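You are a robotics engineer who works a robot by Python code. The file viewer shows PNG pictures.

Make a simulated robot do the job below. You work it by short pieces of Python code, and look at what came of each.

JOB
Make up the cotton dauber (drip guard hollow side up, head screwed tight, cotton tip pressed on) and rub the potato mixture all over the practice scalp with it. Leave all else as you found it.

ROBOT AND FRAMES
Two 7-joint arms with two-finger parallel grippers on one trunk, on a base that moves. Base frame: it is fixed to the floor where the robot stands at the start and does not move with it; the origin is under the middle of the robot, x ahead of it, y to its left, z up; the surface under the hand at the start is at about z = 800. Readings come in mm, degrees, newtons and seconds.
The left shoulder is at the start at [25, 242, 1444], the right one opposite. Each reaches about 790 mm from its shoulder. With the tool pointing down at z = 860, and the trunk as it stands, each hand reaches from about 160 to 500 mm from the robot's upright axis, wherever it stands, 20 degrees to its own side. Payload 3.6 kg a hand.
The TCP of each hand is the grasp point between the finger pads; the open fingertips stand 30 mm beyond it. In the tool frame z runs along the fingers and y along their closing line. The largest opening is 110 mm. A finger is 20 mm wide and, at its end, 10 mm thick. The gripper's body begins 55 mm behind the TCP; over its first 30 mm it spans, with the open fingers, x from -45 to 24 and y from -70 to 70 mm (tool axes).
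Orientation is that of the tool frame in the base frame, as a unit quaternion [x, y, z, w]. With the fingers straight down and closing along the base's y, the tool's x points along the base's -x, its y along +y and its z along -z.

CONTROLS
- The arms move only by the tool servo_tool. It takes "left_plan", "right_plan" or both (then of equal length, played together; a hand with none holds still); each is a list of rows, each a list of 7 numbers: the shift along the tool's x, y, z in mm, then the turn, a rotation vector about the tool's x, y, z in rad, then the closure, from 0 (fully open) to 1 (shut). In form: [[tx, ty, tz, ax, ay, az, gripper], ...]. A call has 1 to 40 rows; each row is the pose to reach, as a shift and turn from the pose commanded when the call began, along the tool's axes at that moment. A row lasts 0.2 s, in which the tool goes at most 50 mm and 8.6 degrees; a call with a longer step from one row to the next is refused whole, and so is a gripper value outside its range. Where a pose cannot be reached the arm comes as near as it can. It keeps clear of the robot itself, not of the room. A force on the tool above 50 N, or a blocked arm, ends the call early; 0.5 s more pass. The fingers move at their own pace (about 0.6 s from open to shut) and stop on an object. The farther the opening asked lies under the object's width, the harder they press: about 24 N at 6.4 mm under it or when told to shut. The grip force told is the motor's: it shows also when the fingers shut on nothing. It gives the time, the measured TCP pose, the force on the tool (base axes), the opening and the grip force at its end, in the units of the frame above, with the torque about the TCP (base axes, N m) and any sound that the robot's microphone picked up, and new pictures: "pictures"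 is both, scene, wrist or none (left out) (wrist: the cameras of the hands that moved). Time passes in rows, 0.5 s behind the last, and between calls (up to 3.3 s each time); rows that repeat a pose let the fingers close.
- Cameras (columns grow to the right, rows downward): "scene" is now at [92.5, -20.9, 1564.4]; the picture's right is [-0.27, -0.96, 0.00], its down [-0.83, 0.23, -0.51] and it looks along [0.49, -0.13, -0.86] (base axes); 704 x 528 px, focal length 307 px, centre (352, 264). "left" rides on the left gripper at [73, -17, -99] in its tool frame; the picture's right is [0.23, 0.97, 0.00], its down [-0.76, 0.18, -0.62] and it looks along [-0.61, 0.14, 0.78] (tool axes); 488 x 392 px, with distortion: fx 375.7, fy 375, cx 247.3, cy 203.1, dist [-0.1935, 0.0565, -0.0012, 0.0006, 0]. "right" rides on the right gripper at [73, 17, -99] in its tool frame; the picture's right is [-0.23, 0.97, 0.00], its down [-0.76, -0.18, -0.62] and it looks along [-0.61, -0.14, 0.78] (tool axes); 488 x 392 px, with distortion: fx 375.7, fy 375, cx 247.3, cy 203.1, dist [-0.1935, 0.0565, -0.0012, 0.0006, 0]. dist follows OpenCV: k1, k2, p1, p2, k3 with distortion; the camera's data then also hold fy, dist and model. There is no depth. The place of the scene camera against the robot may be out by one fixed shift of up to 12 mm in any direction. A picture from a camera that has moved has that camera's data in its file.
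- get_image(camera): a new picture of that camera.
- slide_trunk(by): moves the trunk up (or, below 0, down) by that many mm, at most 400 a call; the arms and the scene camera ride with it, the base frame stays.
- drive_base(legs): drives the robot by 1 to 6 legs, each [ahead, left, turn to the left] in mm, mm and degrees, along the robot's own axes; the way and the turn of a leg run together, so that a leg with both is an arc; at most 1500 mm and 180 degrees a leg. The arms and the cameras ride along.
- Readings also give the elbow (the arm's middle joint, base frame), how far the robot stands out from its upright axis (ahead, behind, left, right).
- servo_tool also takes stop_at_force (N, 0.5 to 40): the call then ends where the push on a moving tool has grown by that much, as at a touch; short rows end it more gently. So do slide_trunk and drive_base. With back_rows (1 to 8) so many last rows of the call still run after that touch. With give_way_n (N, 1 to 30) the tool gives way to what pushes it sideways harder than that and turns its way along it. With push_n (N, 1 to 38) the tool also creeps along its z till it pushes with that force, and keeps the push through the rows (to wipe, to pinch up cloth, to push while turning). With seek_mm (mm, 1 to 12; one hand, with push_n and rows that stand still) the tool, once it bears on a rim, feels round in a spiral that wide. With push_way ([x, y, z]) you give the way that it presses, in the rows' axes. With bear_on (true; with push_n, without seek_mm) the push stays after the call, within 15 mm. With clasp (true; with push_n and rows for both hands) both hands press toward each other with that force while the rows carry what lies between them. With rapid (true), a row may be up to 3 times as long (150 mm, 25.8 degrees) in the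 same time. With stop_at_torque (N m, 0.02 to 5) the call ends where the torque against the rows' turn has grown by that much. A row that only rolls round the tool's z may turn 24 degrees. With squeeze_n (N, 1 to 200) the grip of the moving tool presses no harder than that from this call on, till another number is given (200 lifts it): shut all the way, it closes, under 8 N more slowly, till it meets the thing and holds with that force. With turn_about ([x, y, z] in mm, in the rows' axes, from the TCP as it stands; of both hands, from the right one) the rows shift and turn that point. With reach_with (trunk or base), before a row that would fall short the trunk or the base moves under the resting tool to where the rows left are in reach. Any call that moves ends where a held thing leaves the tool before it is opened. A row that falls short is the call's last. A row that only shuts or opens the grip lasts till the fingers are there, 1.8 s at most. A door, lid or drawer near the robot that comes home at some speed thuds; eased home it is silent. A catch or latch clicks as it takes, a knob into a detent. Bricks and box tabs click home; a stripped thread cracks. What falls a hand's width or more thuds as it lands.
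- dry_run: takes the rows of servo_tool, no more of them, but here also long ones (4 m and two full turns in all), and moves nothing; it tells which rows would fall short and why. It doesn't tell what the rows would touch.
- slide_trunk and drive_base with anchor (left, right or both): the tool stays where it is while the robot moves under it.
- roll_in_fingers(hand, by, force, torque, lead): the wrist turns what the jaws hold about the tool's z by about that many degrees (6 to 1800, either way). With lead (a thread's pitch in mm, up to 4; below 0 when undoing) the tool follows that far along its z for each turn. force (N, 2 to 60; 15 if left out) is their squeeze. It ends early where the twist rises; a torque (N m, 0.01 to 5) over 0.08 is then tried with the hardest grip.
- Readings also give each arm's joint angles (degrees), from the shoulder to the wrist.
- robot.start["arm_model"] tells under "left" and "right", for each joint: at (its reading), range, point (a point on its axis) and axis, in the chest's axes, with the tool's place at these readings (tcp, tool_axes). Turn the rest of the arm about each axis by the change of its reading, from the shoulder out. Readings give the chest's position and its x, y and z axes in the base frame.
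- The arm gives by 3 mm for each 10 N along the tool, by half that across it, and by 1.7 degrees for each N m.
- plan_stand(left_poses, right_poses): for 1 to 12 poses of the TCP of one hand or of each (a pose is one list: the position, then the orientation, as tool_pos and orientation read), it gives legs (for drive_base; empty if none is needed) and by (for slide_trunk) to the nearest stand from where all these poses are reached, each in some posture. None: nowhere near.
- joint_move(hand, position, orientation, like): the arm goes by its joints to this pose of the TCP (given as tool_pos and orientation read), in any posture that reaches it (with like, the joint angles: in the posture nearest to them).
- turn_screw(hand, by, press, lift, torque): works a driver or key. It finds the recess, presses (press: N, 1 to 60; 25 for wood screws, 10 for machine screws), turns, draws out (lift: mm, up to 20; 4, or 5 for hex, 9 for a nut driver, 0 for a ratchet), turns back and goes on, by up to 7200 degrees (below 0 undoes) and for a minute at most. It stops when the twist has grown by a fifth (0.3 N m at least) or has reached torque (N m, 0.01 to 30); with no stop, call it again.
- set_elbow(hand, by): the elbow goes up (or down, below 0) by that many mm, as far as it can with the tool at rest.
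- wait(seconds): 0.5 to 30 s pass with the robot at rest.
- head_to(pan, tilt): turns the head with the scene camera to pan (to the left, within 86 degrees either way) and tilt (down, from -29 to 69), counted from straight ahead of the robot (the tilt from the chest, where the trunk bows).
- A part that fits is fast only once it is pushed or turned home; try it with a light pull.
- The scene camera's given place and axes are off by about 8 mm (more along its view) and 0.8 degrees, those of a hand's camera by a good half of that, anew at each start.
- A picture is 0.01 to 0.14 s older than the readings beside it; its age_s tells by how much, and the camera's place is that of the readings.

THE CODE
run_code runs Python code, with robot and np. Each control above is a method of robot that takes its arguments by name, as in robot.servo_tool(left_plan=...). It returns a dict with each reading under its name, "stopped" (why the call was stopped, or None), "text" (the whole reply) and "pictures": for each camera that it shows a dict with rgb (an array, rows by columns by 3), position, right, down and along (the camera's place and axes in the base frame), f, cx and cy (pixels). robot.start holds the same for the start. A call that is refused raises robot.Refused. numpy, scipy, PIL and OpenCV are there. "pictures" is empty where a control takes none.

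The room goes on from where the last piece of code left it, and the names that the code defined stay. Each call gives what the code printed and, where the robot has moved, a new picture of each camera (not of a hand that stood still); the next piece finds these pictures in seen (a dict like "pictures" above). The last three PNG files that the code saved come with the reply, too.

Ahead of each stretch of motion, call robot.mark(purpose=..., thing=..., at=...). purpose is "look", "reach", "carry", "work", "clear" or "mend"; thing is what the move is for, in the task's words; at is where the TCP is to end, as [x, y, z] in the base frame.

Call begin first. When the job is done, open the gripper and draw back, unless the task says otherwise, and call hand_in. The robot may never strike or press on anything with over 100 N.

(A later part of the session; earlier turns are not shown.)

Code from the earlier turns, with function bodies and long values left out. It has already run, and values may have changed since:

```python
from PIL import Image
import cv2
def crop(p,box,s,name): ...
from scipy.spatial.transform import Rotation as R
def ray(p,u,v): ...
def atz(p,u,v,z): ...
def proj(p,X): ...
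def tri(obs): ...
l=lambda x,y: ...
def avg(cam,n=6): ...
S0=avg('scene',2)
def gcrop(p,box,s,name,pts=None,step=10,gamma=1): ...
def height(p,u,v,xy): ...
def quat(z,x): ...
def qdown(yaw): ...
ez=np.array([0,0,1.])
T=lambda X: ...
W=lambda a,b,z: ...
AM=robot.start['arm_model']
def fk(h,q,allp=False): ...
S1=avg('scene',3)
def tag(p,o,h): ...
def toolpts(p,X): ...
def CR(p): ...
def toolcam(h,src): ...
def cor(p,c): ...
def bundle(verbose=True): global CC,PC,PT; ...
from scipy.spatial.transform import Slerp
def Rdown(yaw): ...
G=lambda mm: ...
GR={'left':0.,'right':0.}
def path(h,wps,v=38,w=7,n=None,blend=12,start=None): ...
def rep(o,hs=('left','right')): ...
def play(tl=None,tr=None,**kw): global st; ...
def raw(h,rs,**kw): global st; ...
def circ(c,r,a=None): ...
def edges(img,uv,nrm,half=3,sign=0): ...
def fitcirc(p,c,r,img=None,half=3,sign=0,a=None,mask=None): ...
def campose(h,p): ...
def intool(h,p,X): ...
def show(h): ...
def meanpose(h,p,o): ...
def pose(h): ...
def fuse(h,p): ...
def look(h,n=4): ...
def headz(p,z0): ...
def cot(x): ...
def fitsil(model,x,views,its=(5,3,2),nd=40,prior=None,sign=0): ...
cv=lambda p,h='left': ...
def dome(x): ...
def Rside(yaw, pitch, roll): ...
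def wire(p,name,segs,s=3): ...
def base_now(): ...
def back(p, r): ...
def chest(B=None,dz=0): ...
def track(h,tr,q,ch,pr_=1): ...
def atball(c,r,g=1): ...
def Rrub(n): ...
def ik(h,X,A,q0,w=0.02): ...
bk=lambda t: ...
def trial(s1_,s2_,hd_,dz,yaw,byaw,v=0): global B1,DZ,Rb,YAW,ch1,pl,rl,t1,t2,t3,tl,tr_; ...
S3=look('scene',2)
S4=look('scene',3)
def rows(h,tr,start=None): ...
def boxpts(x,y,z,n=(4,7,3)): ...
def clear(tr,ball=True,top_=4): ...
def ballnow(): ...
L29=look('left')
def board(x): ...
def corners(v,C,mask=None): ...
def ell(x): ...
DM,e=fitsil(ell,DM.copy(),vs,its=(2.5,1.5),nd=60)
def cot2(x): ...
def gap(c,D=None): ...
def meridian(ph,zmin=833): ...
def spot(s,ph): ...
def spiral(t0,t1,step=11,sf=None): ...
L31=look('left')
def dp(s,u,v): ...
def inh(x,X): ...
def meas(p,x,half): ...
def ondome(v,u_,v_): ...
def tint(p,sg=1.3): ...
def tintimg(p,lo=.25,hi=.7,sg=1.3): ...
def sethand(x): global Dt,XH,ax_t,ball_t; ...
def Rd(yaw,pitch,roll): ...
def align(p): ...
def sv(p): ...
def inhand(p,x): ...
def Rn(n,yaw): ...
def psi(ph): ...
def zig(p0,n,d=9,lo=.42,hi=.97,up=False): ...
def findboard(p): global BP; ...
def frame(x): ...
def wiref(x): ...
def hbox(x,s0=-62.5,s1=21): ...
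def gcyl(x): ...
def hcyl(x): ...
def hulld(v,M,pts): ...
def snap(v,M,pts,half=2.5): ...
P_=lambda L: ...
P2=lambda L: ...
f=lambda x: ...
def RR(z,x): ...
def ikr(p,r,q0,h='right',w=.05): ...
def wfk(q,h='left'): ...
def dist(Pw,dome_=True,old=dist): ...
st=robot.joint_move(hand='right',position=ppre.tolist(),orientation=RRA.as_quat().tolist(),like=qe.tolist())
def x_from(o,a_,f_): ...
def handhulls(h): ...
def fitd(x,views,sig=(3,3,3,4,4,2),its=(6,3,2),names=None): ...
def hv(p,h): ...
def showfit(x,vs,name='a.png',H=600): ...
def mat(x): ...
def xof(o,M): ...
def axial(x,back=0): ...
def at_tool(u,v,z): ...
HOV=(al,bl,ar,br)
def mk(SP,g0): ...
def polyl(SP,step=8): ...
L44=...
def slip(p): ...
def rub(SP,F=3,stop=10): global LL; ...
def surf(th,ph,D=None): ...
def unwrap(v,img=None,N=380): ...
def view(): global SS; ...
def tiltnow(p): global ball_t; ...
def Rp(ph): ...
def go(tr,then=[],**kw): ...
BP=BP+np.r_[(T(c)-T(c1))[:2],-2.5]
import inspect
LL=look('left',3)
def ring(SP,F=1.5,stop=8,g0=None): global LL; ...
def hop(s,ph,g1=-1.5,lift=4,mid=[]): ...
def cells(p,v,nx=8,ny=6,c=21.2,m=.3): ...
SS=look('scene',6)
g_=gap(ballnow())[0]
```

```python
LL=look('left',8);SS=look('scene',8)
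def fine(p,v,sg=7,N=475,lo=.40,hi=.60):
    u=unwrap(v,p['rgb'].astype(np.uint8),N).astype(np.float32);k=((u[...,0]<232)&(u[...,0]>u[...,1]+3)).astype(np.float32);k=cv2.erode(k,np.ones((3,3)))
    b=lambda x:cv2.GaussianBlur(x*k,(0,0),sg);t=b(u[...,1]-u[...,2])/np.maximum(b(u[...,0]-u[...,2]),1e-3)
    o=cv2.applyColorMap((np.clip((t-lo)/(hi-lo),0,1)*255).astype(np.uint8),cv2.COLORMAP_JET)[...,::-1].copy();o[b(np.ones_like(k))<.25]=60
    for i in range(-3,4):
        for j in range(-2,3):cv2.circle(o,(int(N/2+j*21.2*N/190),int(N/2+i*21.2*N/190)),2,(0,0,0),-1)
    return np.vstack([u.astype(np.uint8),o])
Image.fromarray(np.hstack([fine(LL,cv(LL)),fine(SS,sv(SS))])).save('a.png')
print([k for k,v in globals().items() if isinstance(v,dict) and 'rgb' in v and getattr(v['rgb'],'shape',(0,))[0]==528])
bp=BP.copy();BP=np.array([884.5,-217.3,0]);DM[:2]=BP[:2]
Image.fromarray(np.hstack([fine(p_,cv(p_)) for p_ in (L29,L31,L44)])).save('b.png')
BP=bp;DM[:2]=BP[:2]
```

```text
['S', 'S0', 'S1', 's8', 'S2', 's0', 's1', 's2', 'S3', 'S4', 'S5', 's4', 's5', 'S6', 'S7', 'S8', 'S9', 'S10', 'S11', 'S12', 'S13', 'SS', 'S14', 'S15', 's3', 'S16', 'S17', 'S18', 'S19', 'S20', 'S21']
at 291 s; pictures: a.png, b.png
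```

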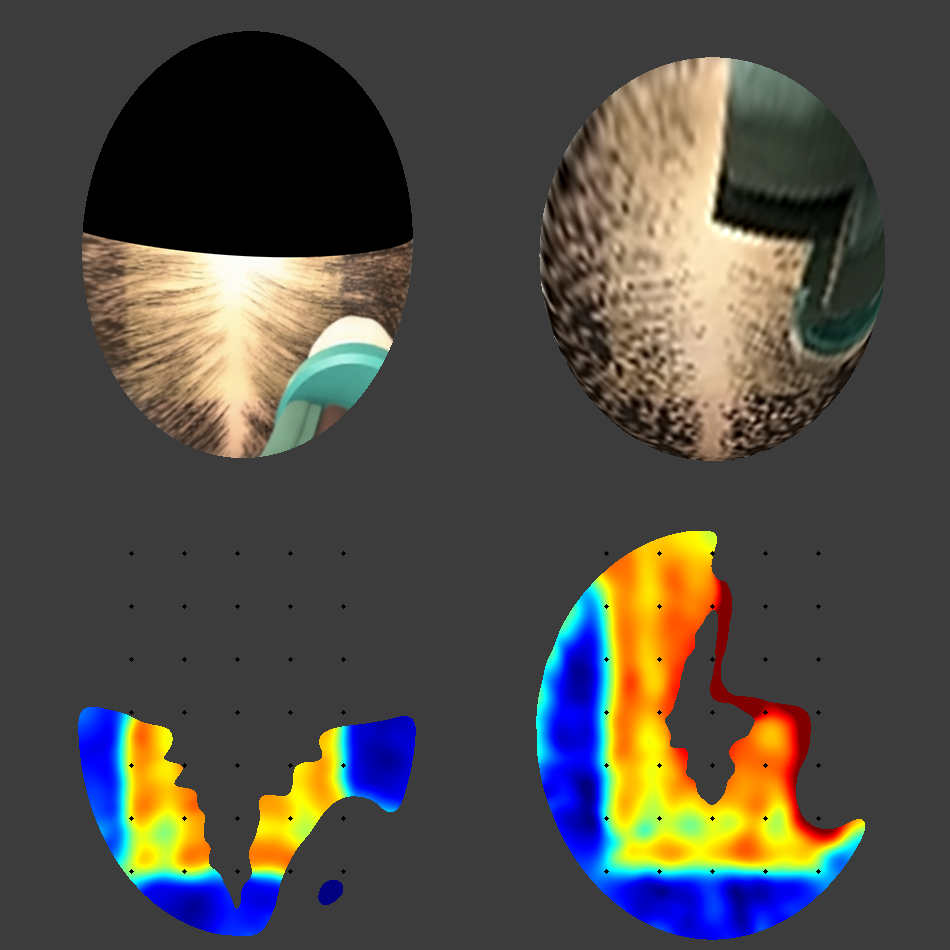

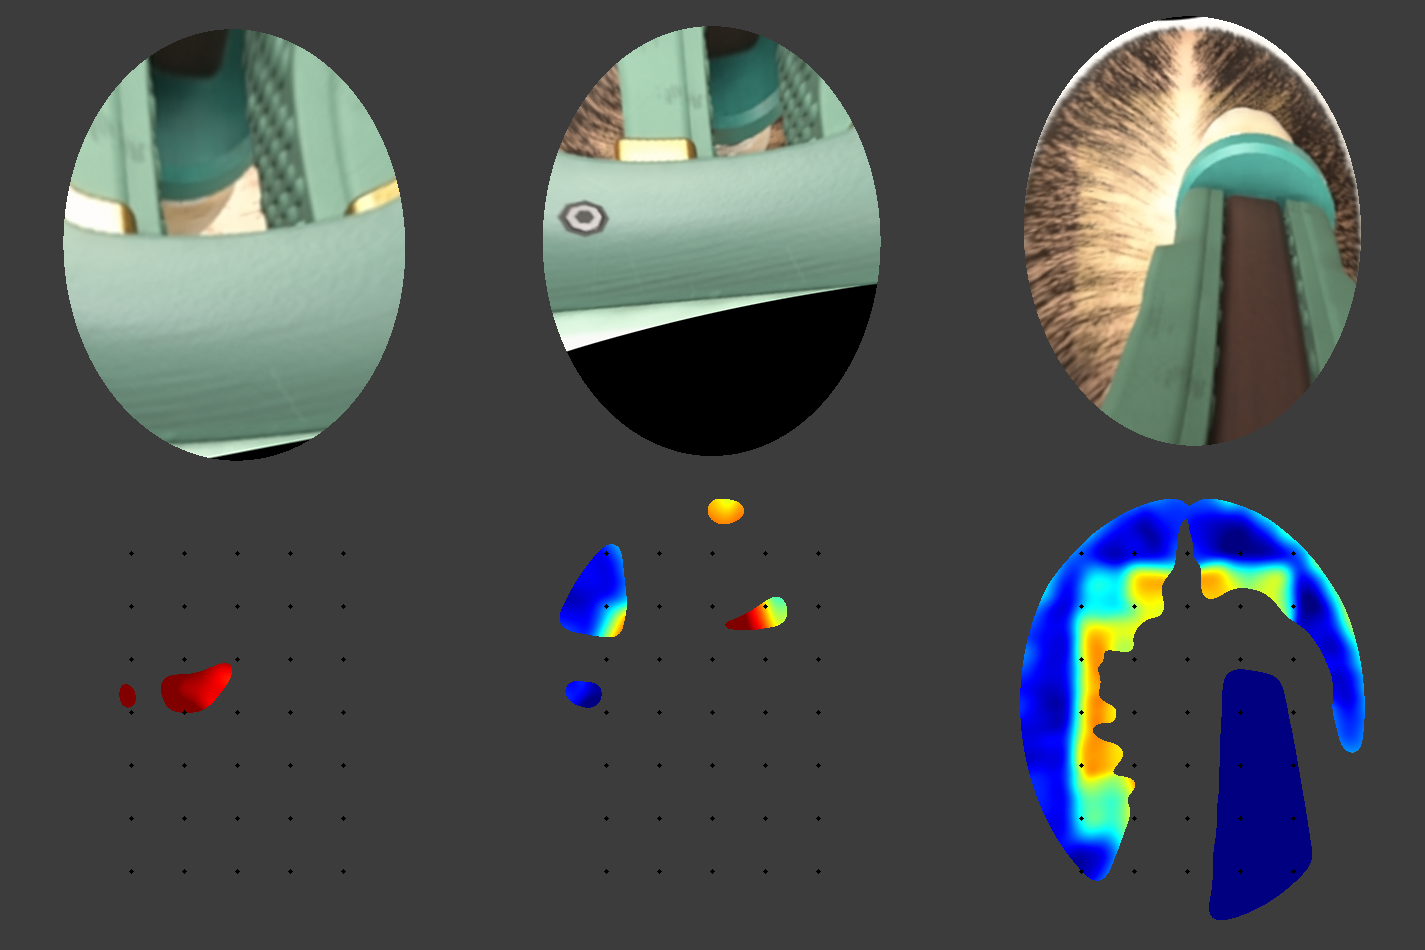

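```python
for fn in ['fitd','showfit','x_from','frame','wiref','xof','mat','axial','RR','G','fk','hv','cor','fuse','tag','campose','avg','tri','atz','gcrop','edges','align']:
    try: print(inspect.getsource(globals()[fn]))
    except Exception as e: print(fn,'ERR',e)
print(AM['left']['range'],AM['right']['range']);print(CC);print([T(HOV[0]),T(HOV[2])]);print(GR)
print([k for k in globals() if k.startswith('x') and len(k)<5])
```

```text
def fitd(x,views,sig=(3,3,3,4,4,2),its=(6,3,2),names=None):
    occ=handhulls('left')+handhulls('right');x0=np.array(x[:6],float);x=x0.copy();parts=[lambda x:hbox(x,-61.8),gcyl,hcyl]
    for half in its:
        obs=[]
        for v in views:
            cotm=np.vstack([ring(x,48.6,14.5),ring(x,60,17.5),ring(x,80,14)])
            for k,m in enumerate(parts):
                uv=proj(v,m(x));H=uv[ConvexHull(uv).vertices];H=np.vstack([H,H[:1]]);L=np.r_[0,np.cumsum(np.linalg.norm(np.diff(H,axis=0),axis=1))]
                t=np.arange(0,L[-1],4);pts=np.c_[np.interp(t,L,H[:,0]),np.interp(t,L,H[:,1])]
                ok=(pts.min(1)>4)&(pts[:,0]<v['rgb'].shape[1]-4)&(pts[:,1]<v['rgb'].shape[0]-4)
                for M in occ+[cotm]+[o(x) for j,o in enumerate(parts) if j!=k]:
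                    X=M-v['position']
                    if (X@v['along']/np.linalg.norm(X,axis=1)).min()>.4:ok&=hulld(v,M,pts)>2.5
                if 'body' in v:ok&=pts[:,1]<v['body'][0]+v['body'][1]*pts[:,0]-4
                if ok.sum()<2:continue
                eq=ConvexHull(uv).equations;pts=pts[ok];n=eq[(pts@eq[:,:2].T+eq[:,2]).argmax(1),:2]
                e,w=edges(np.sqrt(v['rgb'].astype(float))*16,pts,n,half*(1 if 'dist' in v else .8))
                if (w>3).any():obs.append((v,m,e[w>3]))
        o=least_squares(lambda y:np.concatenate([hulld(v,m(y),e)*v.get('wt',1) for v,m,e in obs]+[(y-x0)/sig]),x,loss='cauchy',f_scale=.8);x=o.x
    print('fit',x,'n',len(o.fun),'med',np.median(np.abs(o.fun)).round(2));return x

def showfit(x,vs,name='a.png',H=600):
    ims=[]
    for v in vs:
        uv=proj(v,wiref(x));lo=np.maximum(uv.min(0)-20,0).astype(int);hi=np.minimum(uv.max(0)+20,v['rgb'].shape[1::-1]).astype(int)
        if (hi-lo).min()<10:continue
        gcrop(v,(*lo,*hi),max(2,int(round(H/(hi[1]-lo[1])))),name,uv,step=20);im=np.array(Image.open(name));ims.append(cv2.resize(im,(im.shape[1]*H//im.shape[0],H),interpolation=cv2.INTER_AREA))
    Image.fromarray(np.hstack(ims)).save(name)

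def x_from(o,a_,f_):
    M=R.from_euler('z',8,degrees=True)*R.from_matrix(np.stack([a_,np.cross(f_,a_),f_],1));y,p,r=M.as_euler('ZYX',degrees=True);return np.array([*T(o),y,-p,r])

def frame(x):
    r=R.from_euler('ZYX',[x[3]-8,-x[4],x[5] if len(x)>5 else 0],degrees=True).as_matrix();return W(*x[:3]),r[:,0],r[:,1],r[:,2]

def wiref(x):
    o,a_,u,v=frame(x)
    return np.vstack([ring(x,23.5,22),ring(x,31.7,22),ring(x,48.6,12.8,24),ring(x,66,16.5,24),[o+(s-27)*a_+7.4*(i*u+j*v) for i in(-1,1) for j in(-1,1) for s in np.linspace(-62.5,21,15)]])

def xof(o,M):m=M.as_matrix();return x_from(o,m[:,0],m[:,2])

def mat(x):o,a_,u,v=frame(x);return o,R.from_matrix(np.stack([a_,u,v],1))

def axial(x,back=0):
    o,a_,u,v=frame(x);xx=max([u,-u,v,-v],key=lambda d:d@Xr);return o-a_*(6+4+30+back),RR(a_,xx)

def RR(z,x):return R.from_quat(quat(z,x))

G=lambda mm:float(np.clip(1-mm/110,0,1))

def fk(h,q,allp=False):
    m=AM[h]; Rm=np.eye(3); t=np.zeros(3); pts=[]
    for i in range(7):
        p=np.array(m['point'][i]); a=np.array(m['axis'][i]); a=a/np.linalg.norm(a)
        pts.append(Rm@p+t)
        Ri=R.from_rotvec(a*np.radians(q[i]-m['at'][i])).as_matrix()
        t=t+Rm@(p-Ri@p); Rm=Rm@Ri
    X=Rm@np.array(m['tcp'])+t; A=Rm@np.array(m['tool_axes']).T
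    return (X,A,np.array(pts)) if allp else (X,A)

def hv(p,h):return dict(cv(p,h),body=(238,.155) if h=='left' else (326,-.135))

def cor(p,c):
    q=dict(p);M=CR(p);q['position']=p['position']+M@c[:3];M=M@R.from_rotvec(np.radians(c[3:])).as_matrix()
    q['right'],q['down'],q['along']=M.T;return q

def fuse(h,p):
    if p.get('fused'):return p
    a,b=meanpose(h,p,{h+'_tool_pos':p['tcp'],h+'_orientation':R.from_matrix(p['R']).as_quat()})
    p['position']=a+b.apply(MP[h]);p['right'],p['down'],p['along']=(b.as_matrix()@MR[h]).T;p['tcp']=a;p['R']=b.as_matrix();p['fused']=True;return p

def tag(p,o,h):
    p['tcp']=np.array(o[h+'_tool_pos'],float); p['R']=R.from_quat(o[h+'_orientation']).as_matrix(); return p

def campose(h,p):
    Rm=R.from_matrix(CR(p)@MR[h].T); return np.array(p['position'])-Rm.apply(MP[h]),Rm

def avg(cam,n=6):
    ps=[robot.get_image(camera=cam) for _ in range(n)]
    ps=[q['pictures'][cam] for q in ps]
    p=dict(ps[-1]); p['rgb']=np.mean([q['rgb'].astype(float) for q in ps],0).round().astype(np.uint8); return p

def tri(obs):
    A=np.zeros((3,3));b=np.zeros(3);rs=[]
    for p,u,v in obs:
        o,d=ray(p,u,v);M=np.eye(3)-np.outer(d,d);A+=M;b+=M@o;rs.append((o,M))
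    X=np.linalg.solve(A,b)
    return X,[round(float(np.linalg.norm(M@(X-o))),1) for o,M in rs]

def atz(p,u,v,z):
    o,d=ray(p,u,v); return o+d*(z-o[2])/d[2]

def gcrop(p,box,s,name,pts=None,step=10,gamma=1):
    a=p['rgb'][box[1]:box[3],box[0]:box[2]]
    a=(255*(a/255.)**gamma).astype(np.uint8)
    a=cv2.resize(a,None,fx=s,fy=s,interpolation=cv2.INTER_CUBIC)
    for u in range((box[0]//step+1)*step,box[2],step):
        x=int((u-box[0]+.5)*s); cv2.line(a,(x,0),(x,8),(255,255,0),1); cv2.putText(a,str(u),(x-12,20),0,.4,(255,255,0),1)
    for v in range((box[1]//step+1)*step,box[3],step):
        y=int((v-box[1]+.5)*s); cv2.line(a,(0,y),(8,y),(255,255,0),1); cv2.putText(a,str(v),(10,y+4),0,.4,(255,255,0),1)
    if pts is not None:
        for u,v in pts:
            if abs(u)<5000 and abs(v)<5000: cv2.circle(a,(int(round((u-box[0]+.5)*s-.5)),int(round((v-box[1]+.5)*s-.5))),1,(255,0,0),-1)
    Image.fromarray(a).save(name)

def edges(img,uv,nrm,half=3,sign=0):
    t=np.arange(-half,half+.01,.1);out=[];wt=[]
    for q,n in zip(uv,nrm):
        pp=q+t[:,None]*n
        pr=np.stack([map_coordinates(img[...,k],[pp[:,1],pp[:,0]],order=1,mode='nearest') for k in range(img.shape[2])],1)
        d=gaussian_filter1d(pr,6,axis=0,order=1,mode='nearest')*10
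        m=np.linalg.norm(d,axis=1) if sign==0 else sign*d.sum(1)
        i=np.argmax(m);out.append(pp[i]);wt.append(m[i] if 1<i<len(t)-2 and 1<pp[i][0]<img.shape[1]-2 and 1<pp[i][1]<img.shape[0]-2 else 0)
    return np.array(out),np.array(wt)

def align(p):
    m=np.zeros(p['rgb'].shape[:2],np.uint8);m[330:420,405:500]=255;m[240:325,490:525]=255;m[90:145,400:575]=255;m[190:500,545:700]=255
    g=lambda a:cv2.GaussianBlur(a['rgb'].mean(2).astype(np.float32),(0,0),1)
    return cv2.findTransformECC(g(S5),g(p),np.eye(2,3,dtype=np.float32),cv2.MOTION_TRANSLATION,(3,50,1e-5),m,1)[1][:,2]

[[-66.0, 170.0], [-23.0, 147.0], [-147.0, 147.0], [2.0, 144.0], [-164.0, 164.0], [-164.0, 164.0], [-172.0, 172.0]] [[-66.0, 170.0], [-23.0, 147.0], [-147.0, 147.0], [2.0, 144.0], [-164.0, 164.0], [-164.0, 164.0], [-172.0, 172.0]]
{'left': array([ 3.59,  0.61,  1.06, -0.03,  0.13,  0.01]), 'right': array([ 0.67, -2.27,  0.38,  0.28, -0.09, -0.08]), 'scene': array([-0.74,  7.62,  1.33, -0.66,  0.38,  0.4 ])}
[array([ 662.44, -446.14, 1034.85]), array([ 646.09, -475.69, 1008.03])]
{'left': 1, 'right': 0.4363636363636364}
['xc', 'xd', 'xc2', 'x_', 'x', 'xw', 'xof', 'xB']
at 291 s; pictures: none, as the robot has not moved
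```

```python
rubring=ring
def ring(x,s,r,n=40):
    o,a_,u,v=frame(x);t=np.arange(n)*2*np.pi/n;return o+(s-27)*a_+r*(np.cos(t)[:,None]*u+np.sin(t)[:,None]*v)
a,b=pose('left')
def inhand(x,h):
    a,b=pose(h);o,M=mat(x);ot,Mt=b.inv().apply(o-a),b.inv()*M;m=Mt.as_matrix();print(h,'guard',ot,'axis deg',m[:,0]*57.3,'face',m[:,2]*57.3,'ball',ot+39*m[:,0],'butt',ot-89*m[:,0]);return ot,Mt
tl_=np.radians(4.5);x0_=x_from(a+b.apply([3.2,0,39.4]),b.apply([np.sin(tl_),0,np.cos(tl_)]),b.apply([np.cos(tl_),0,-np.sin(tl_)]))
xN=fitd(x0_,[hv(LL,'left')],sig=(2,2,2,2,2,1),its=(4,3,2));DL=inhand(xN,'left');showfit(xN,[hv(LL,'left')])
ch=chest();qL=np.array(st['left_joint angles']);qR=np.array(st['right_joint angles'])
for C in [(660,-330,1050),(680,-380,1040),(700,-350,1030)]:
  for yaw in (50,60,70):
    for pit in (-20,-10,0):
        rr=Rside(yaw,pit,180);zr=rr.apply([0,0,1]);rl=RR(-zr,np.cross(zr,ez)/np.linalg.norm(np.cross(zr,ez)))
        ql,el=ikr(W(*C)+39.4*zr,rl,qL,'left');qr,er=ikr(W(*C)-15*zr,rr,qR,'right')
        print(C,yaw,pit,'L',ql.round(),el,'R',qr.round(),er,'elb',T(wfk(ql,'left')[2][3]).round(),T(wfk(qr,'right')[2][3]).round())
```

```text
fit [ 819.4  -280.36  896.31   15.67  -64.33   23.19] n 37 med 0.15
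left guard [ 4.44  0.7  36.59] axis deg [ 4.32 -0.03 57.14] face [57.14 -0.21 -4.32] ball [ 7.38  0.68 75.48] butt [ -2.26   0.74 -52.16]
(660, -330, 1050) 50 -20 L [  38.   32.  -19.  103.  152. -117. -111.] 0.1 R [ 44.  27. -78. 110.  57.  22. -27.] 0.2 elb [ 603.    8. 1004.] [ 363. -709.  993.]
(660, -330, 1050) 50 -10 L [  33.   28.  -14.   99.  157. -119. -114.] 0.1 R [ 26.  20. -54. 116.  75. -14. -36.] 0.1 elb [583.  -5. 983.] [ 312. -661.  943.]
(660, -330, 1050) 50 0 L [  29.   23.  -10.   94.  162. -121. -116.] 0.1 R [ 25.  17. -48. 121.  59. -35. -11.] 0.1 elb [566. -20. 965.] [ 313. -645.  937.]
(660, -330, 1050) 60 -20 L [  30.   31.  -11.  111.  142. -111. -107.] 0.1 R [ 18.   9. -39. 105. 125. -42. -76.] 0.2 elb [574.  15. 983.] [ 298. -595.  920.]
(660, -330, 1050) 60 -10 L [  25.   25.   -5.  108.  146. -113. -111.] 0.1 R [ 28.  19. -50. 111. 110. -28. -60.] 0.1 elb [550.  -4. 960.] [ 324. -660.  947.]
(660, -330, 1050) 60 0 L [  22.   19.   -1.  103.  151. -115. -115.] 0.1 R [ 67.  32. -90. 116. 108.   6. -51.] 0.4 elb [528. -23. 943.] [ 411. -755. 1082.]
(660, -330, 1050) 70 -20 L [  23.   28.   -4.  120.  132. -106. -102.] 0.1 R [ 24.   9. -39.  99. 136. -54. -73.] 0.1 elb [544.  15. 963.] [ 326. -608.  930.]
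(660, -330, 1050) 70 -10 L [  18.   21.    2.  116.  136. -108. -108.] 0.1 R [ 31.  17. -46. 104. 125. -44. -62.] 0.1 elb [514. -10. 940.] [ 342. -654.  951.]
(660, -330, 1050) 70 0 L [  15.   14.    6.  112.  141. -110. -114.] 0.1 R [ 42.  24. -56. 109. 114. -37. -47.] 0.1 elb [490. -34. 926.] [ 368. -697.  987.]
(680, -380, 1040) 50 -20 L [  43.   24.  -23.   93.  146. -117. -113.] 0.1 R [ 14.   9. -32. 105. 124. -39. -80.] 0.2 elb [ 618.  -40. 1004.] [ 279. -593.  916.]
(680, -380, 1040) 50 -10 L [  39.   20.  -18.   89.  151. -118. -117.] 0.1 R [ 52.  35. -79. 112.  65.  14. -22.] 0.3 elb [600. -51. 986.] [ 362. -753. 1033.]
(680, -380, 1040) 50 0 L [  36.   17.  -14.   85.  156. -120. -119.] 0.1 R [ 33.  28. -51. 117.  74. -24. -21.] 0.1 elb [584. -64. 971.] [ 323. -706.  972.]
(680, -380, 1040) 60 -20 L [  36.   24.  -17.  103.  136. -108. -110.] 0.1 R [ 20.  11. -33. 100. 134. -50. -77.] 0.1 elb [593. -26. 984.] [ 305. -613.  925.]
(680, -380, 1040) 60 -10 L [  31.   19.  -11.   99.  140. -110. -115.] 0.1 R [ 27.  20. -41. 106. 123. -39. -65.] 0.1 elb [569. -42. 963.] [ 317. -665.  947.]
(680, -380, 1040) 60 0 L [  28.   14.   -6.   95.  145. -112. -119.] 0.1 R [ 39.  29. -53. 110. 109. -30. -47.] 0.1 elb [548. -60. 948.] [ 342. -718.  989.]
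(680, -380, 1040) 70 -20 L [  30.   24.  -12.  112.  125. -101. -106.] 0.1 R [ 26.  12. -35.  92. 144. -62. -73.] 0.1 elb [567. -17. 967.] [ 334. -627.  938.]
(680, -380, 1040) 70 -10 L [  24.   17.   -6.  109.  129. -103. -113.] 0.1 R [ 32.  19. -41.  98. 135. -54. -65.] 0.1 elb [536. -39. 944.] [ 342. -667.  957.]
(680, -380, 1040) 70 0 L [  20.   11.   -1.  105.  134. -105. -119.] 0.1 R [ 40.  25. -49. 103. 126. -47. -54.] 0.1 elb [511. -63. 930.] [ 358. -705.  987.]
(700, -350, 1030) 50 -20 L [  43.   27.  -21.   89.  151. -121. -115.] 0.1 R [ 52.  26. -84.  99.  48.  32. -17.] 0.2 elb [ 620.  -22. 1011.] [ 392. -714. 1016.]
(700, -350, 1030) 50 -10 L [  40.   24.  -17.   85.  156. -123. -118.] 0.1 R [ 51.  28. -79. 106.  66.  14. -24.] 0.3 elb [606. -34. 994.] [ 384. -725. 1019.]
(700, -350, 1030) 50 0 L [  37.   20.  -14.   80.  162. -125. -121.] 0.1 R [ 33.  21. -53. 111.  71. -24. -21.] 0.1 elb [593. -47. 980.] [ 342. -674.  961.]
(700, -350, 1030) 60 -20 L [  36.   27.  -14.   99.  141. -113. -113.] 0.1 R [ 22.   6. -35.  93. 133. -50. -80.] 0.2 elb [593. -11. 989.] [ 325. -588.  926.]
(700, -350, 1030) 60 -10 L [  31.   22.   -9.   95.  145. -115. -117.] 0.1 R [ 29.  14. -43. 100. 121. -39. -67.] 0.1 elb [574. -27. 969.] [ 338. -639.  943.]
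(700, -350, 1030) 60 0 L [  29.   18.   -5.   90.  150. -117. -120.] 0.1 R [ 40.  23. -56. 105. 106. -29. -48.] 0.1 elb [557. -44. 955.] [ 365. -693.  983.]
(700, -350, 1030) 70 -20 L [  28.   26.   -8.  108.  130. -105. -109.] 0.1 R [ 28.   6. -36.  86. 142. -62. -76.] 0.2 elb [564.  -5. 969.] [ 354. -602.  939.]
(700, -350, 1030) 70 -10 L [  24.   19.   -2.  105.  134. -108. -115.] 0.1 R [ 33.  13. -43.  92. 133. -53. -67.] 0.1 elb [539. -27. 948.] [ 362. -641.  955.]
(700, -350, 1030) 70 0 L [  21.   14.    3.  100.  139. -110. -120.] 0.1 R [ 41.  19. -51.  97. 124. -47. -56.] 0.1 elb [519. -49. 935.] [ 379. -679.  982.]
at 291 s; pictures: a.png
```

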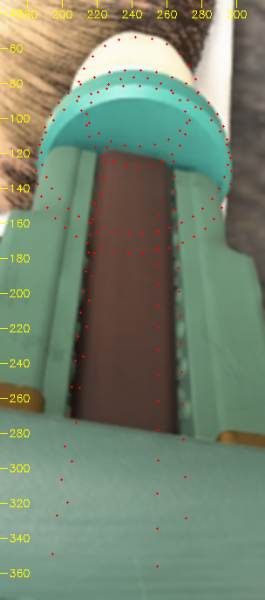

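```python
a,b=pose('left');c=ballnow();g,n,tp=gap(c)
Cg=W(660,-400,1070);RRH=Rside(70,0,180);zr=RRH.apply([0,0,1]);xl=np.cross(zr,ez)
MD=R.from_matrix(np.stack([-zr,np.cross(xl,-zr),xl],1));RLH=MD*DL[1].inv();pLH=Cg-RLH.apply(DL[0])
sl=Slerp([0,1],R.concatenate([b,RLH]));print(np.degrees((b.inv()*RLH).magnitude()))
p1=W(790,-335,1020)
tr=path('left',[(a+25*n,b,1),(p1,sl(.12),1)],v=24)
robot.mark(purpose='carry',thing='cotton dauber, back toward its stand',at=[float(x) for x in p1])
go(tr,path('left',[(pLH,RLH,1)],start=(p1,sl(.12))))
LL=look('left',6);SS=look('scene',6);findboard(SS);cells(LL,cv(LL));cells(SS,sv(SS))
Image.fromarray(np.hstack([fine(LL,cv(LL)),fine(SS,sv(SS))])).save('a.png')
```

```text
ball [ 835.9  -274.43  857.21]
105.08665808568016
t 293.0 stopped None
left T [ 790.96 -334.58 1019.8 ] z [ 26.49  -6.42 -96.21] x [ 0.95 -0.15  0.27] F [0.8, -0.2, 0.7] M [-0.01, -0.02, 0.01] open 15.5 24.5 q [74.6, 30.6, -64.7, 103.2, 103.7, -126.9, -62.1]
  > left joints allow a turn about the tool's z of: [120.0, -240.0]
board [ 880.25 -221.75    6.12] [40 38 20 38]
[[ nan  nan  nan  nan  nan  nan]
 [ nan  nan  nan  nan  nan  nan]
 [ nan  nan  nan  nan  nan  nan]
 [ nan  nan  nan  nan  nan  nan]
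 [0.42 0.55  nan  nan  nan  nan]
 [0.43 0.54  nan  nan 0.54 0.41]
 [0.43 0.52 0.55 0.54 0.53 0.41]
 [ nan 0.41 0.43 0.42 0.41  nan]]
[[ nan 0.56 0.52 0.53 0.54  nan]
 [0.52 0.54 0.54 0.54 0.53 0.52]
 [0.44 0.54 0.56 0.57 0.54 0.44]
 [0.42 0.55 0.58 0.57 0.55 0.42]
 [0.42 0.53 0.58 0.57 0.56 0.42]
 [0.41 0.54 0.54 0.56 0.55 0.42]
 [0.42 0.50 0.52 0.55 0.53 0.42]
 [ nan 0.41 0.41 0.41 0.43  nan]]
at 293 s; pictures: scene, left, a.png
```

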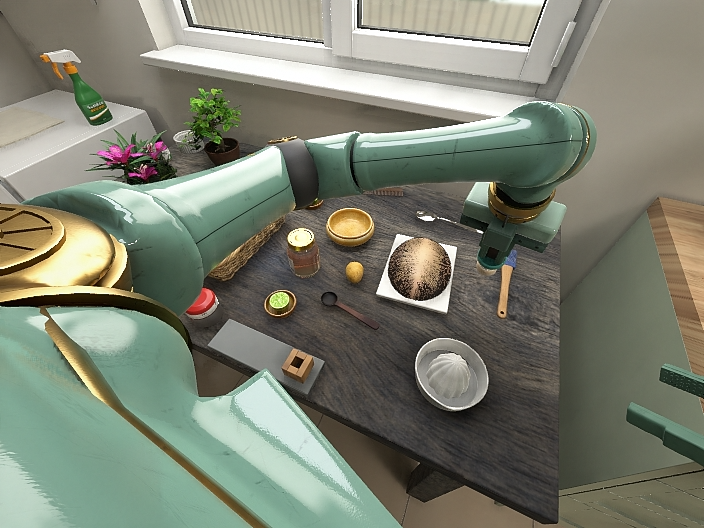

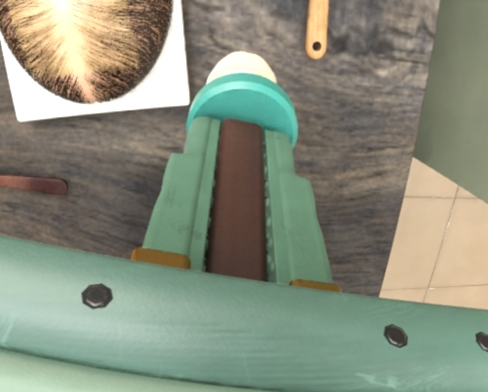

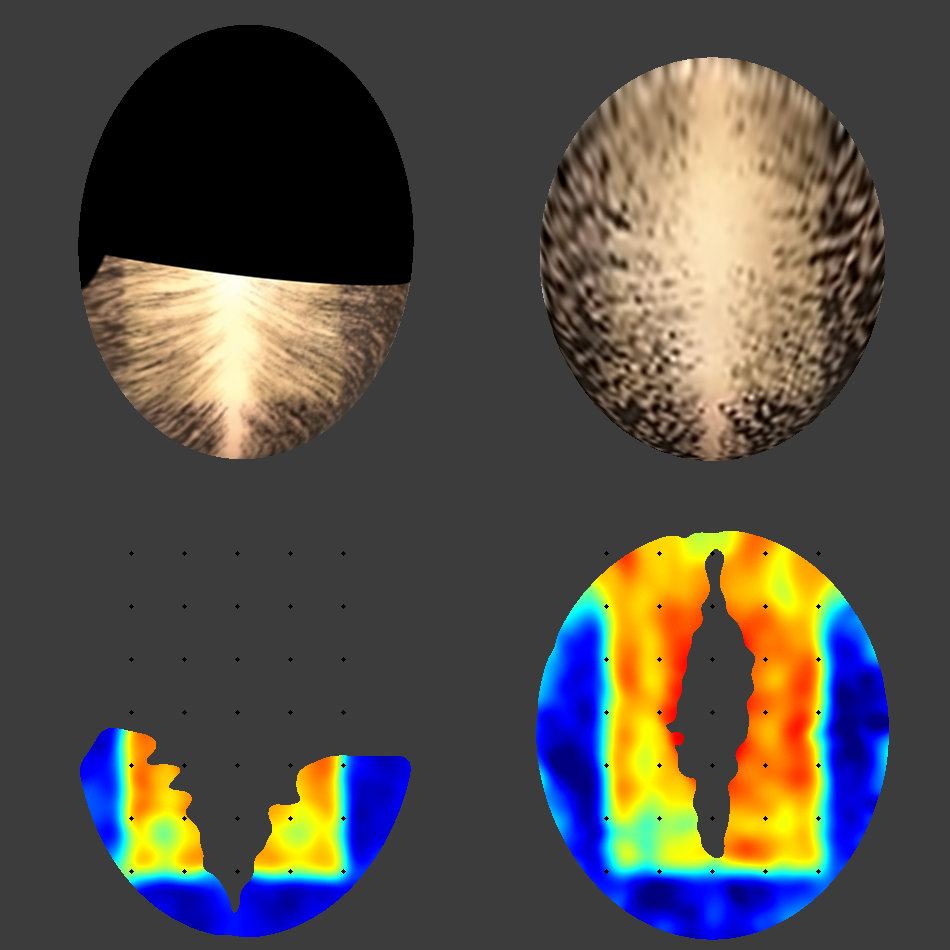

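```python
pR0=Cg-(19+75)*zr
tl=path('left',[(pLH,RLH,1)]);n=len(tl);trr=path('right',[(pR0,RRH,G(62))],n=n)
dr=robot.dry_run(left_plan=rows('left',tl),right_plan=rows('right',trr))['text'];print(n,dr)
for i in range(n-8,n):
    bt=tl[i][0]+tl[i][1].apply([7,0,77]);print(trr[i][1].inv().apply(bt-trr[i][0]).round())
clear(tl)
assert dr.startswith('every')
robot.mark(purpose='carry',thing='cotton dauber, to the other hand',at=[float(x) for x in pLH])
play(tl=tl,tr=trr);print(T(np.array(st['left_elbow'])),T(np.array(st['right_elbow'])))
LL=look('left',3);RL=look('right',3);SS=look('scene',3)
a,b=pose('left');x0_=xof(a+b.apply(DL[0]),b*DL[1]);vs=[hv(LL,'left'),hv(RL,'right'),sv(SS)]
xN=fitd(x0_,vs,sig=(2,2,2,2,2,1),its=(4,3,2));inhand(xN,'left');inhand(xN,'right');showfit(xN,vs,H=450)
```

```text
15 every row is in reach
[ 27. -51. 142.]
[ 28. -44. 124.]
[ 26. -37. 107.]
[ 22. -28.  91.]
[ 17. -20.  78.]
[ 11. -11.  66.]
[ 4. -3. 57.]
[ 1.  0. 54.]
[(('ball', 'juicer'), (102.3, 4)), (('ball', 'dome'), (104.6, 0)), (('head', 'juicer'), (113.7, 4)), (('body', 'juicer'), (115.4, 14))]
t 296.3 stopped None
left T [ 671.75 -364.36 1068.3 ] z [-41.09 -91.17   0.29] x [ 0.91 -0.41  0.01] F [-0.3, -0.8, -0.5] M [0.02, 0.03, -0.01] open 15.5 24.5 q [25.9, 25.1, -17.7, 108.4, 136.6, -83.5, -127.9]
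right T [ 627.06 -486.87 1070.3 ] z [34.05 94.03  0.19] x [ 0.  0. -1.] F [-1.1, -0.4, 0.2] M [0.02, 0.02, 0.02] open 61.6 0.0 q [38.3, 43.5, -43.6, 111.9, 144.3, -50.9, -59.3]
  > left joints allow a turn about the tool's z of: [80.0, -330.0]
  > right joints allow a turn about the tool's z of: [250.0, -160.0]
[551.99  -7.35 960.1 ] [ 299.6  -774.44 1028.5 ]
fit [ 659.85 -399.65 1069.17 -109.77   -4.7   -89.79] n 91 med 0.63
left guard [ 4.67  0.68 36.63] axis deg [ 4.42 -4.98 56.91] face [57.13 -0.11 -4.44] ball [ 7.67 -2.71 75.36] butt [ -2.19   8.41 -51.77]
right guard [ 0.88 -0.24 93.18] axis deg [  4.61  -0.22 -57.11] face [ -0.19 -57.3    0.2 ] ball [ 4.02 -0.38 54.31] butt [ -6.28   0.1  181.89]
at 296 s; pictures: scene, right, left, a.png
```

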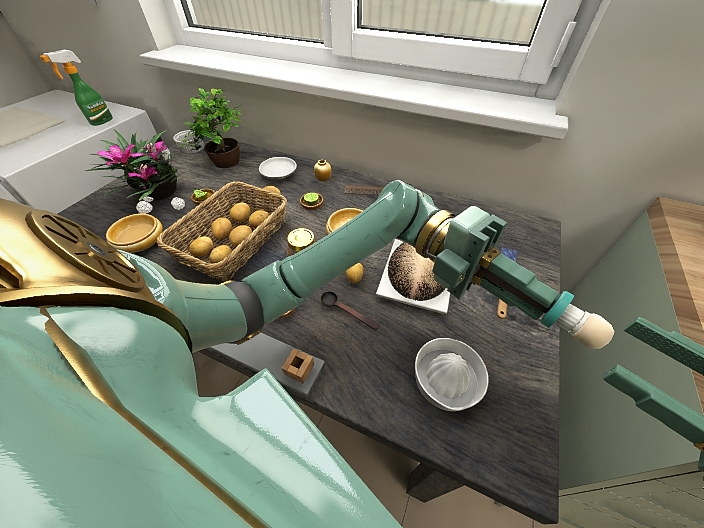

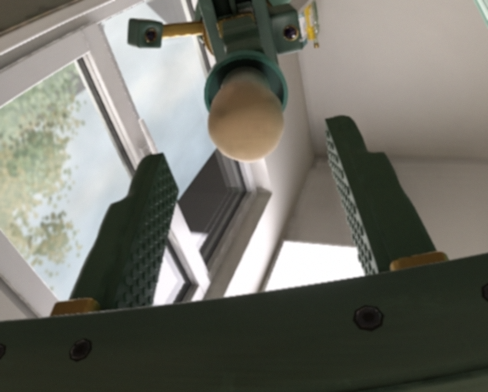

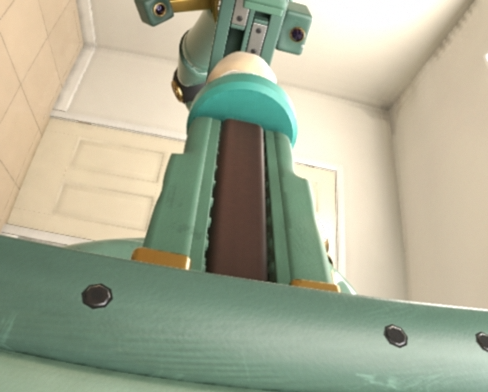

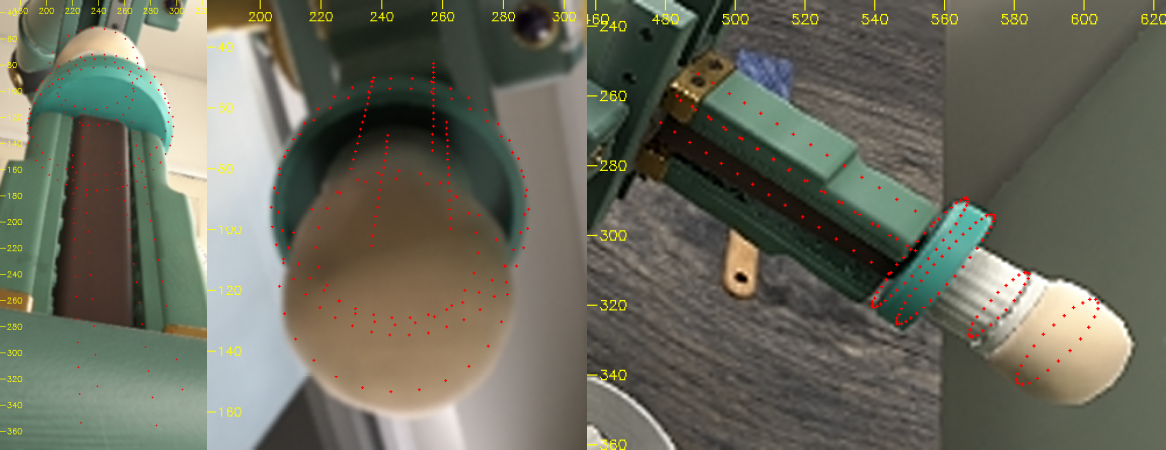

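```python
a,b=pose('left');gC=a+b.apply(DL[0]);ar,br=pose('right');print(br.inv().apply(gC-ar))
pR1=gC-19*zr
trr=path('right',[(pR1,RRH,G(60))],v=14)
dr=robot.dry_run(right_plan=rows('right',trr+[(pR1,RRH,G(42))]))['text'];print(dr)
assert dr.startswith('every')
robot.mark(purpose='reach',thing='drip guard of the cotton dauber',at=[float(x) for x in pR1])
play(tr=trr,stop_at_force=5)
LL=look('left',3);RL=look('right',3);SS=look('scene',3)
a,b=pose('left');x0_=xof(a+b.apply(DL[0]),b*DL[1]);vs=[hv(LL,'left'),hv(RL,'right'),sv(SS)]
inhand(x0_,'right');showfit(x0_,vs,H=450)
```

```text
[ 0.86 -0.01 93.24]
every row is in reach
t 299.7 stopped None
right T [ 653.14 -417.36 1069.7 ] z [34.3  93.93  0.27] x [-0.  0. -1.] F [0.2, 0.2, -0.4] M [0.01, -0.02, -0.01] open 58.8 0.1 q [44.3, 34.3, -52.6, 110.3, 131.8, -41.4, -54.9]
  > right joints allow a turn about the tool's z of: [250.0, -140.0]
right guard [ 0.33  0.1  19.47] axis deg [ -0.34  -0.12 -57.3 ] face [ -0.21 -57.3    0.12] ball [  0.1    0.01 -19.52] butt [  0.85   0.29 108.47]
at 300 s; pictures: scene, right, a.png
```

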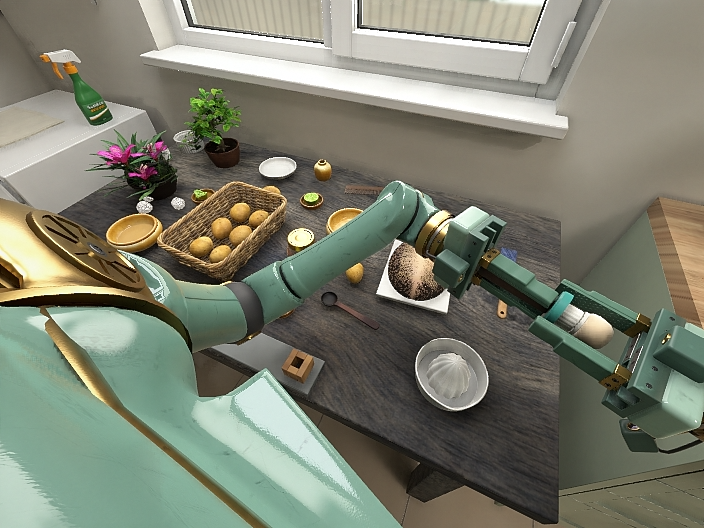

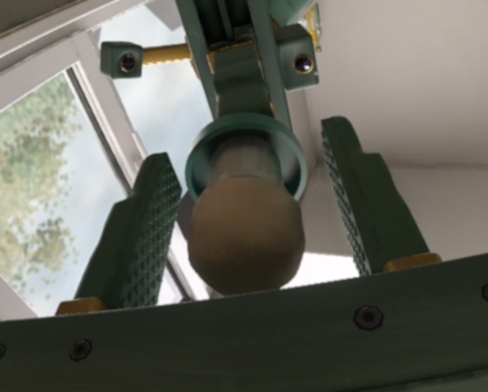

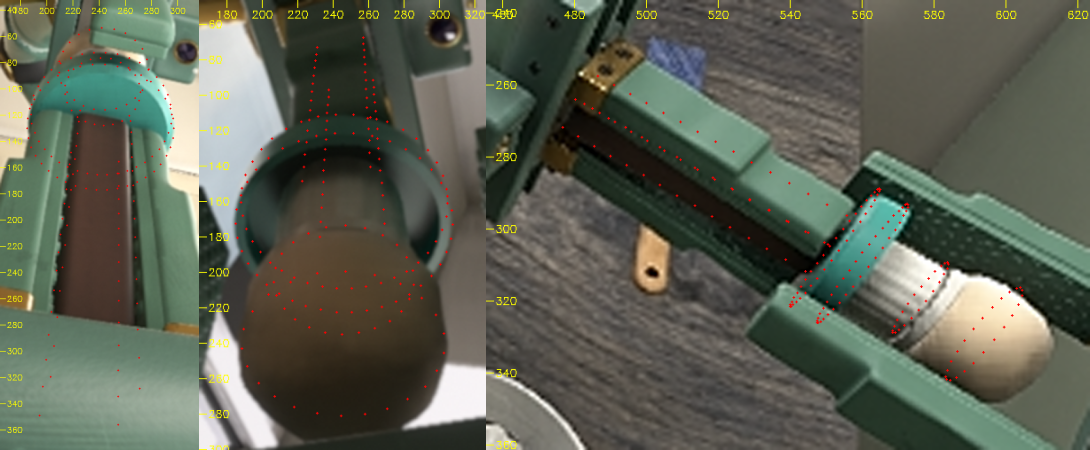

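```python
ar,br=pose('right');w=st['right_opening']/2;v=cv(RL,'right')
P=[ar+br.apply([x_,s_*w,z_]) for s_ in(-1,1) for x_ in(-10,0,10) for z_ in np.linspace(-30,30,13)]
gcrop(v,(120,90,380,320),4,'a.png',proj(v,np.vstack([P,ring(x0_,31.7,22),ring(x0_,23.3,22)])),step=20,gamma=.6)
```

```text
at 300 s; pictures: a.png
```

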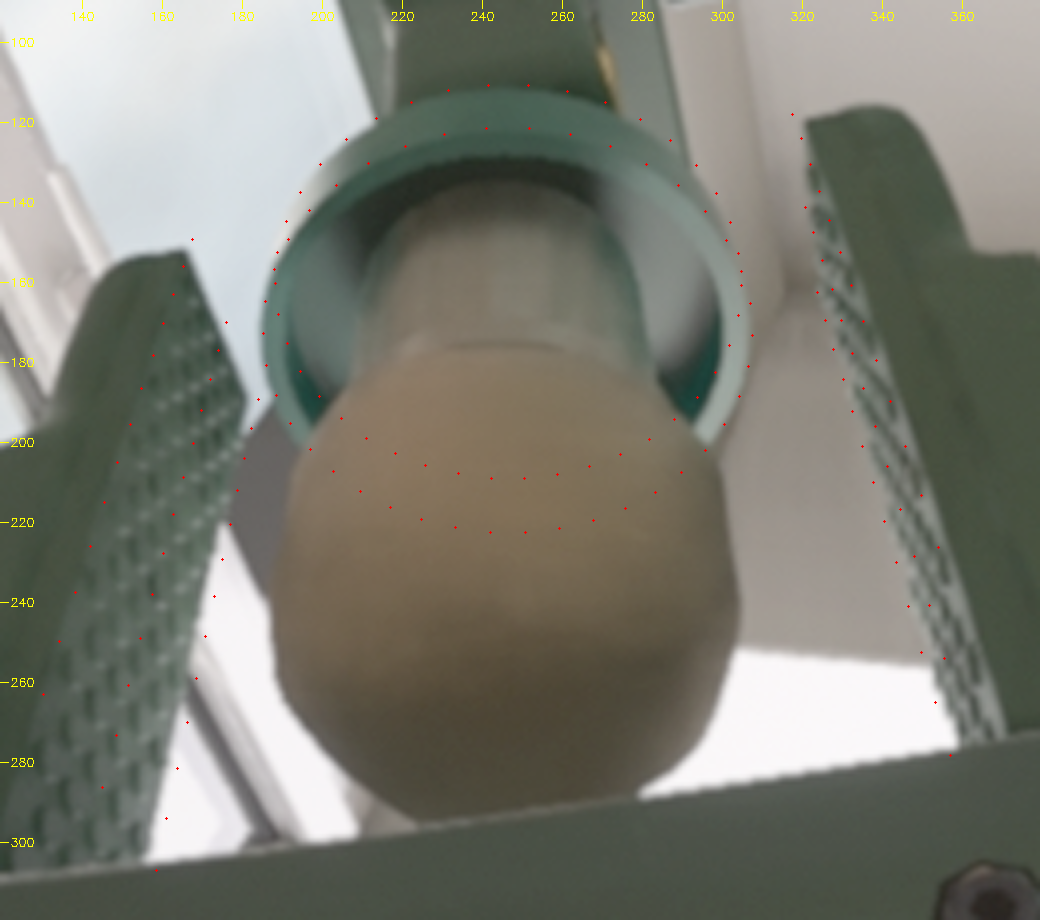

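```python
raw('right',[[0,0,0,0,0,0,G(32)]]);rep(st,['left'])
```

```text
t 300.3 stopped None
right T [ 653.47 -417.52 1070.2 ] z [34.3  93.93  0.27] x [-0.  0. -1.] F [-1.2, 0.7, -0.1] M [0.03, 0.01, 0.01] open 42.6 23.9 q [44.4, 34.3, -52.6, 110.2, 131.9, -41.5, -54.8]
  > left_mean force: [0.07, -0.37, 0.08]
  > right_mean force: [-0.25, 0.22, 0.21]
  > right joints allow a turn about the tool's z of: [250.0, -140.0]
t 300.3 stopped None
left T [ 671.85 -364.34 1068.3 ] z [-40.96 -91.23   0.25] x [ 0.91 -0.41  0.01] F [0.6, -0.4, 0.2] M [-0.04, 0.02, 0.01] open 15.5 24.5 q [25.9, 25.1, -17.7, 108.3, 136.6, -83.5, -127.8]
  > left_mean force: [0.07, -0.37, 0.08]
  > right_mean force: [-0.25, 0.22, 0.21]
  > right joints allow a turn about the tool's z of: [250.0, -140.0]
at 300 s; pictures: scene, right
```

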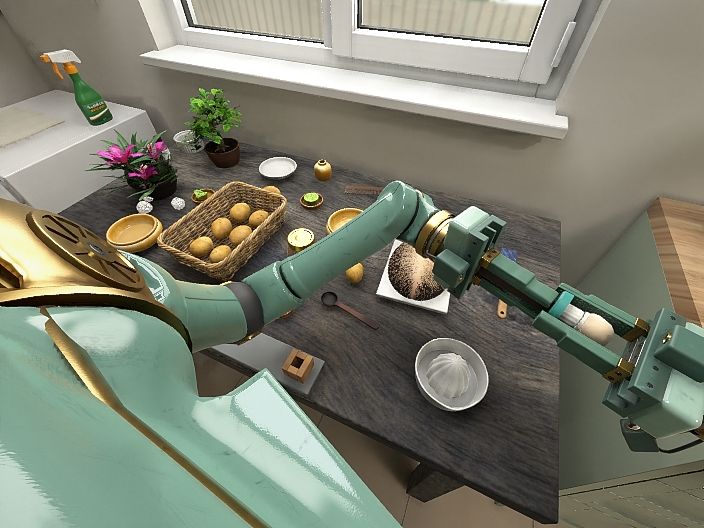

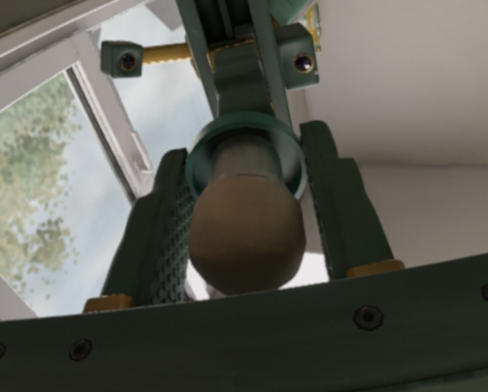

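```python
for k in ['S0','S1','S2','S3','S4','S5']:
    p=globals()[k];print(k,T(np.array(p['position'])),T(np.array(p['along'])))
Image.fromarray(np.vstack([np.hstack([S0['rgb'],S1['rgb']]),np.hstack([S3['rgb'],S4['rgb']])]).astype(np.uint8)).save('a.png')
pS=W(559.6,-93.7,905.3+19.5);qR=np.array(st['right_joint angles'])
for yaw in (0,-90):
    r=Rside(yaw,90,0);print(yaw,robot.plan_stand(right_poses=[[*map(float,pS+dz*ez),*map(float,r.as_quat())] for dz in (0,70)])['text'])
for B in [(253,-292,-20),(230,-200,0),(220,-100,0),(200,0,0),(230,-292,20),(230,-200,20),(230,-100,-20),(230,0,-20)]:
    ch=chest((W(B[0],B[1],0),R.from_euler('z',B[2]-8,degrees=True)),-220)
    for yaw in (0,-90):
        q,e=ikr(pS+30*ez,Rside(yaw,90,0),np.array([55,60,-60,120,80,-90,-90-yaw]),'right');print(B,yaw,q.round(),e,T(wfk(q,'right')[2][3]).round(),T(wfk(q,'right')[2][5]).round())
ch=chest()
```

```text
S0 [  94.51   -7.82 1564.4 ] [ 0.5  -0.07 -0.86]
S1 [ 251.37 -110.09 1564.5 ] [ 0.49 -0.13 -0.86]
S2 [ 250.62 -109.79 1564.5 ] [ 0.49 -0.13 -0.86]
S3 [ 205.99 -174.53 1578.3 ] [ 0.22 -0.6  -0.77]
S4 [ 355.04 -254.26 1582.3 ] [ 0.61  0.28 -0.74]
S5 [ 400.51 -272.41 1360.5 ] [ 0.61  0.28 -0.74]
0 legs: [[0.0, 150.0, 0.0]]
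by: 0.0
-90 legs: [[0.0, 150.0, 0.0]]
by: 0.0
(253, -292, -20) 0 [ 68. -23. -90.  82.  97. -98. -66.] 72.8 [ 484. -475. 1117.] [ 540. -192. 1136.]
(253, -292, -20) -90 [ 68. -23. -90.  82.  97. -98.  24.] 72.8 [ 484. -475. 1117.] [ 540. -192. 1136.]
(230, -200, 0) 0 [  75.   -5.  -89.   89.  111. -113.  -49.] 0.1 [ 552. -383. 1140.] [ 560.  -94. 1145.]
(230, -200, 0) -90 [  75.   -5.  -89.   89.  111. -113.   41.] 0.1 [ 552. -383. 1140.] [ 560.  -94. 1145.]
(220, -100, 0) 0 [  76.   13.  -89.  106.  112. -111.  -51.] 0.1 [ 546. -383. 1145.] [ 560.  -94. 1145.]
(220, -100, 0) -90 [  76.   13.  -89.  106.  112. -111.   39.] 0.1 [ 546. -383. 1145.] [ 560.  -94. 1145.]
(200, 0, 0) 0 [  73.   31.  -86.  115.  111. -112.  -60.] 0.1 [ 496. -376. 1142.] [ 560.  -94. 1145.]
(200, 0, 0) -90 [  73.   31.  -86.  115.  111. -112.   30.] 0.1 [ 496. -376. 1142.] [ 560.  -94. 1145.]
(230, -292, 20) 0 [  75.   -0.  -87.   86.  111. -112.  -38.] 0.1 [ 609. -379. 1143.] [ 560.  -94. 1145.]
(230, -292, 20) -90 [  75.   -0.  -87.   86.  111. -112.   52.] 0.1 [ 609. -379. 1143.] [ 560.  -94. 1145.]
(230, -200, 20) 0 [  77.   16.  -90.  108.  112. -109.  -33.] 0.1 [ 638. -372. 1152.] [ 560.  -94. 1145.]
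(230, -200, 20) -90 [  77.   16.  -90.  108.  112. -109.   57.] 0.1 [ 638. -372. 1152.] [ 560.  -94. 1145.]
(230, -100, -20) 0 [  74.   -8.  -89.   90.  111. -115.  -65.] 0.1 [ 470. -369. 1134.] [ 560.  -94. 1145.]
(230, -100, -20) -90 [  74.   -8.  -89.   90.  111. -115.   25.] 0.1 [ 470. -369. 1134.] [ 560.  -94. 1145.]
(230, 0, -20) 0 [  74.    9.  -88.  103.  112. -114.  -70.] 0.1 [ 445. -360. 1137.] [ 560.  -94. 1145.]
(230, 0, -20) -90 [  74.    9.  -88.  103.  112. -114.   20.] 0.1 [ 445. -360. 1137.] [ 560.  -94. 1145.]
at 300 s; pictures: scene, a.png
```

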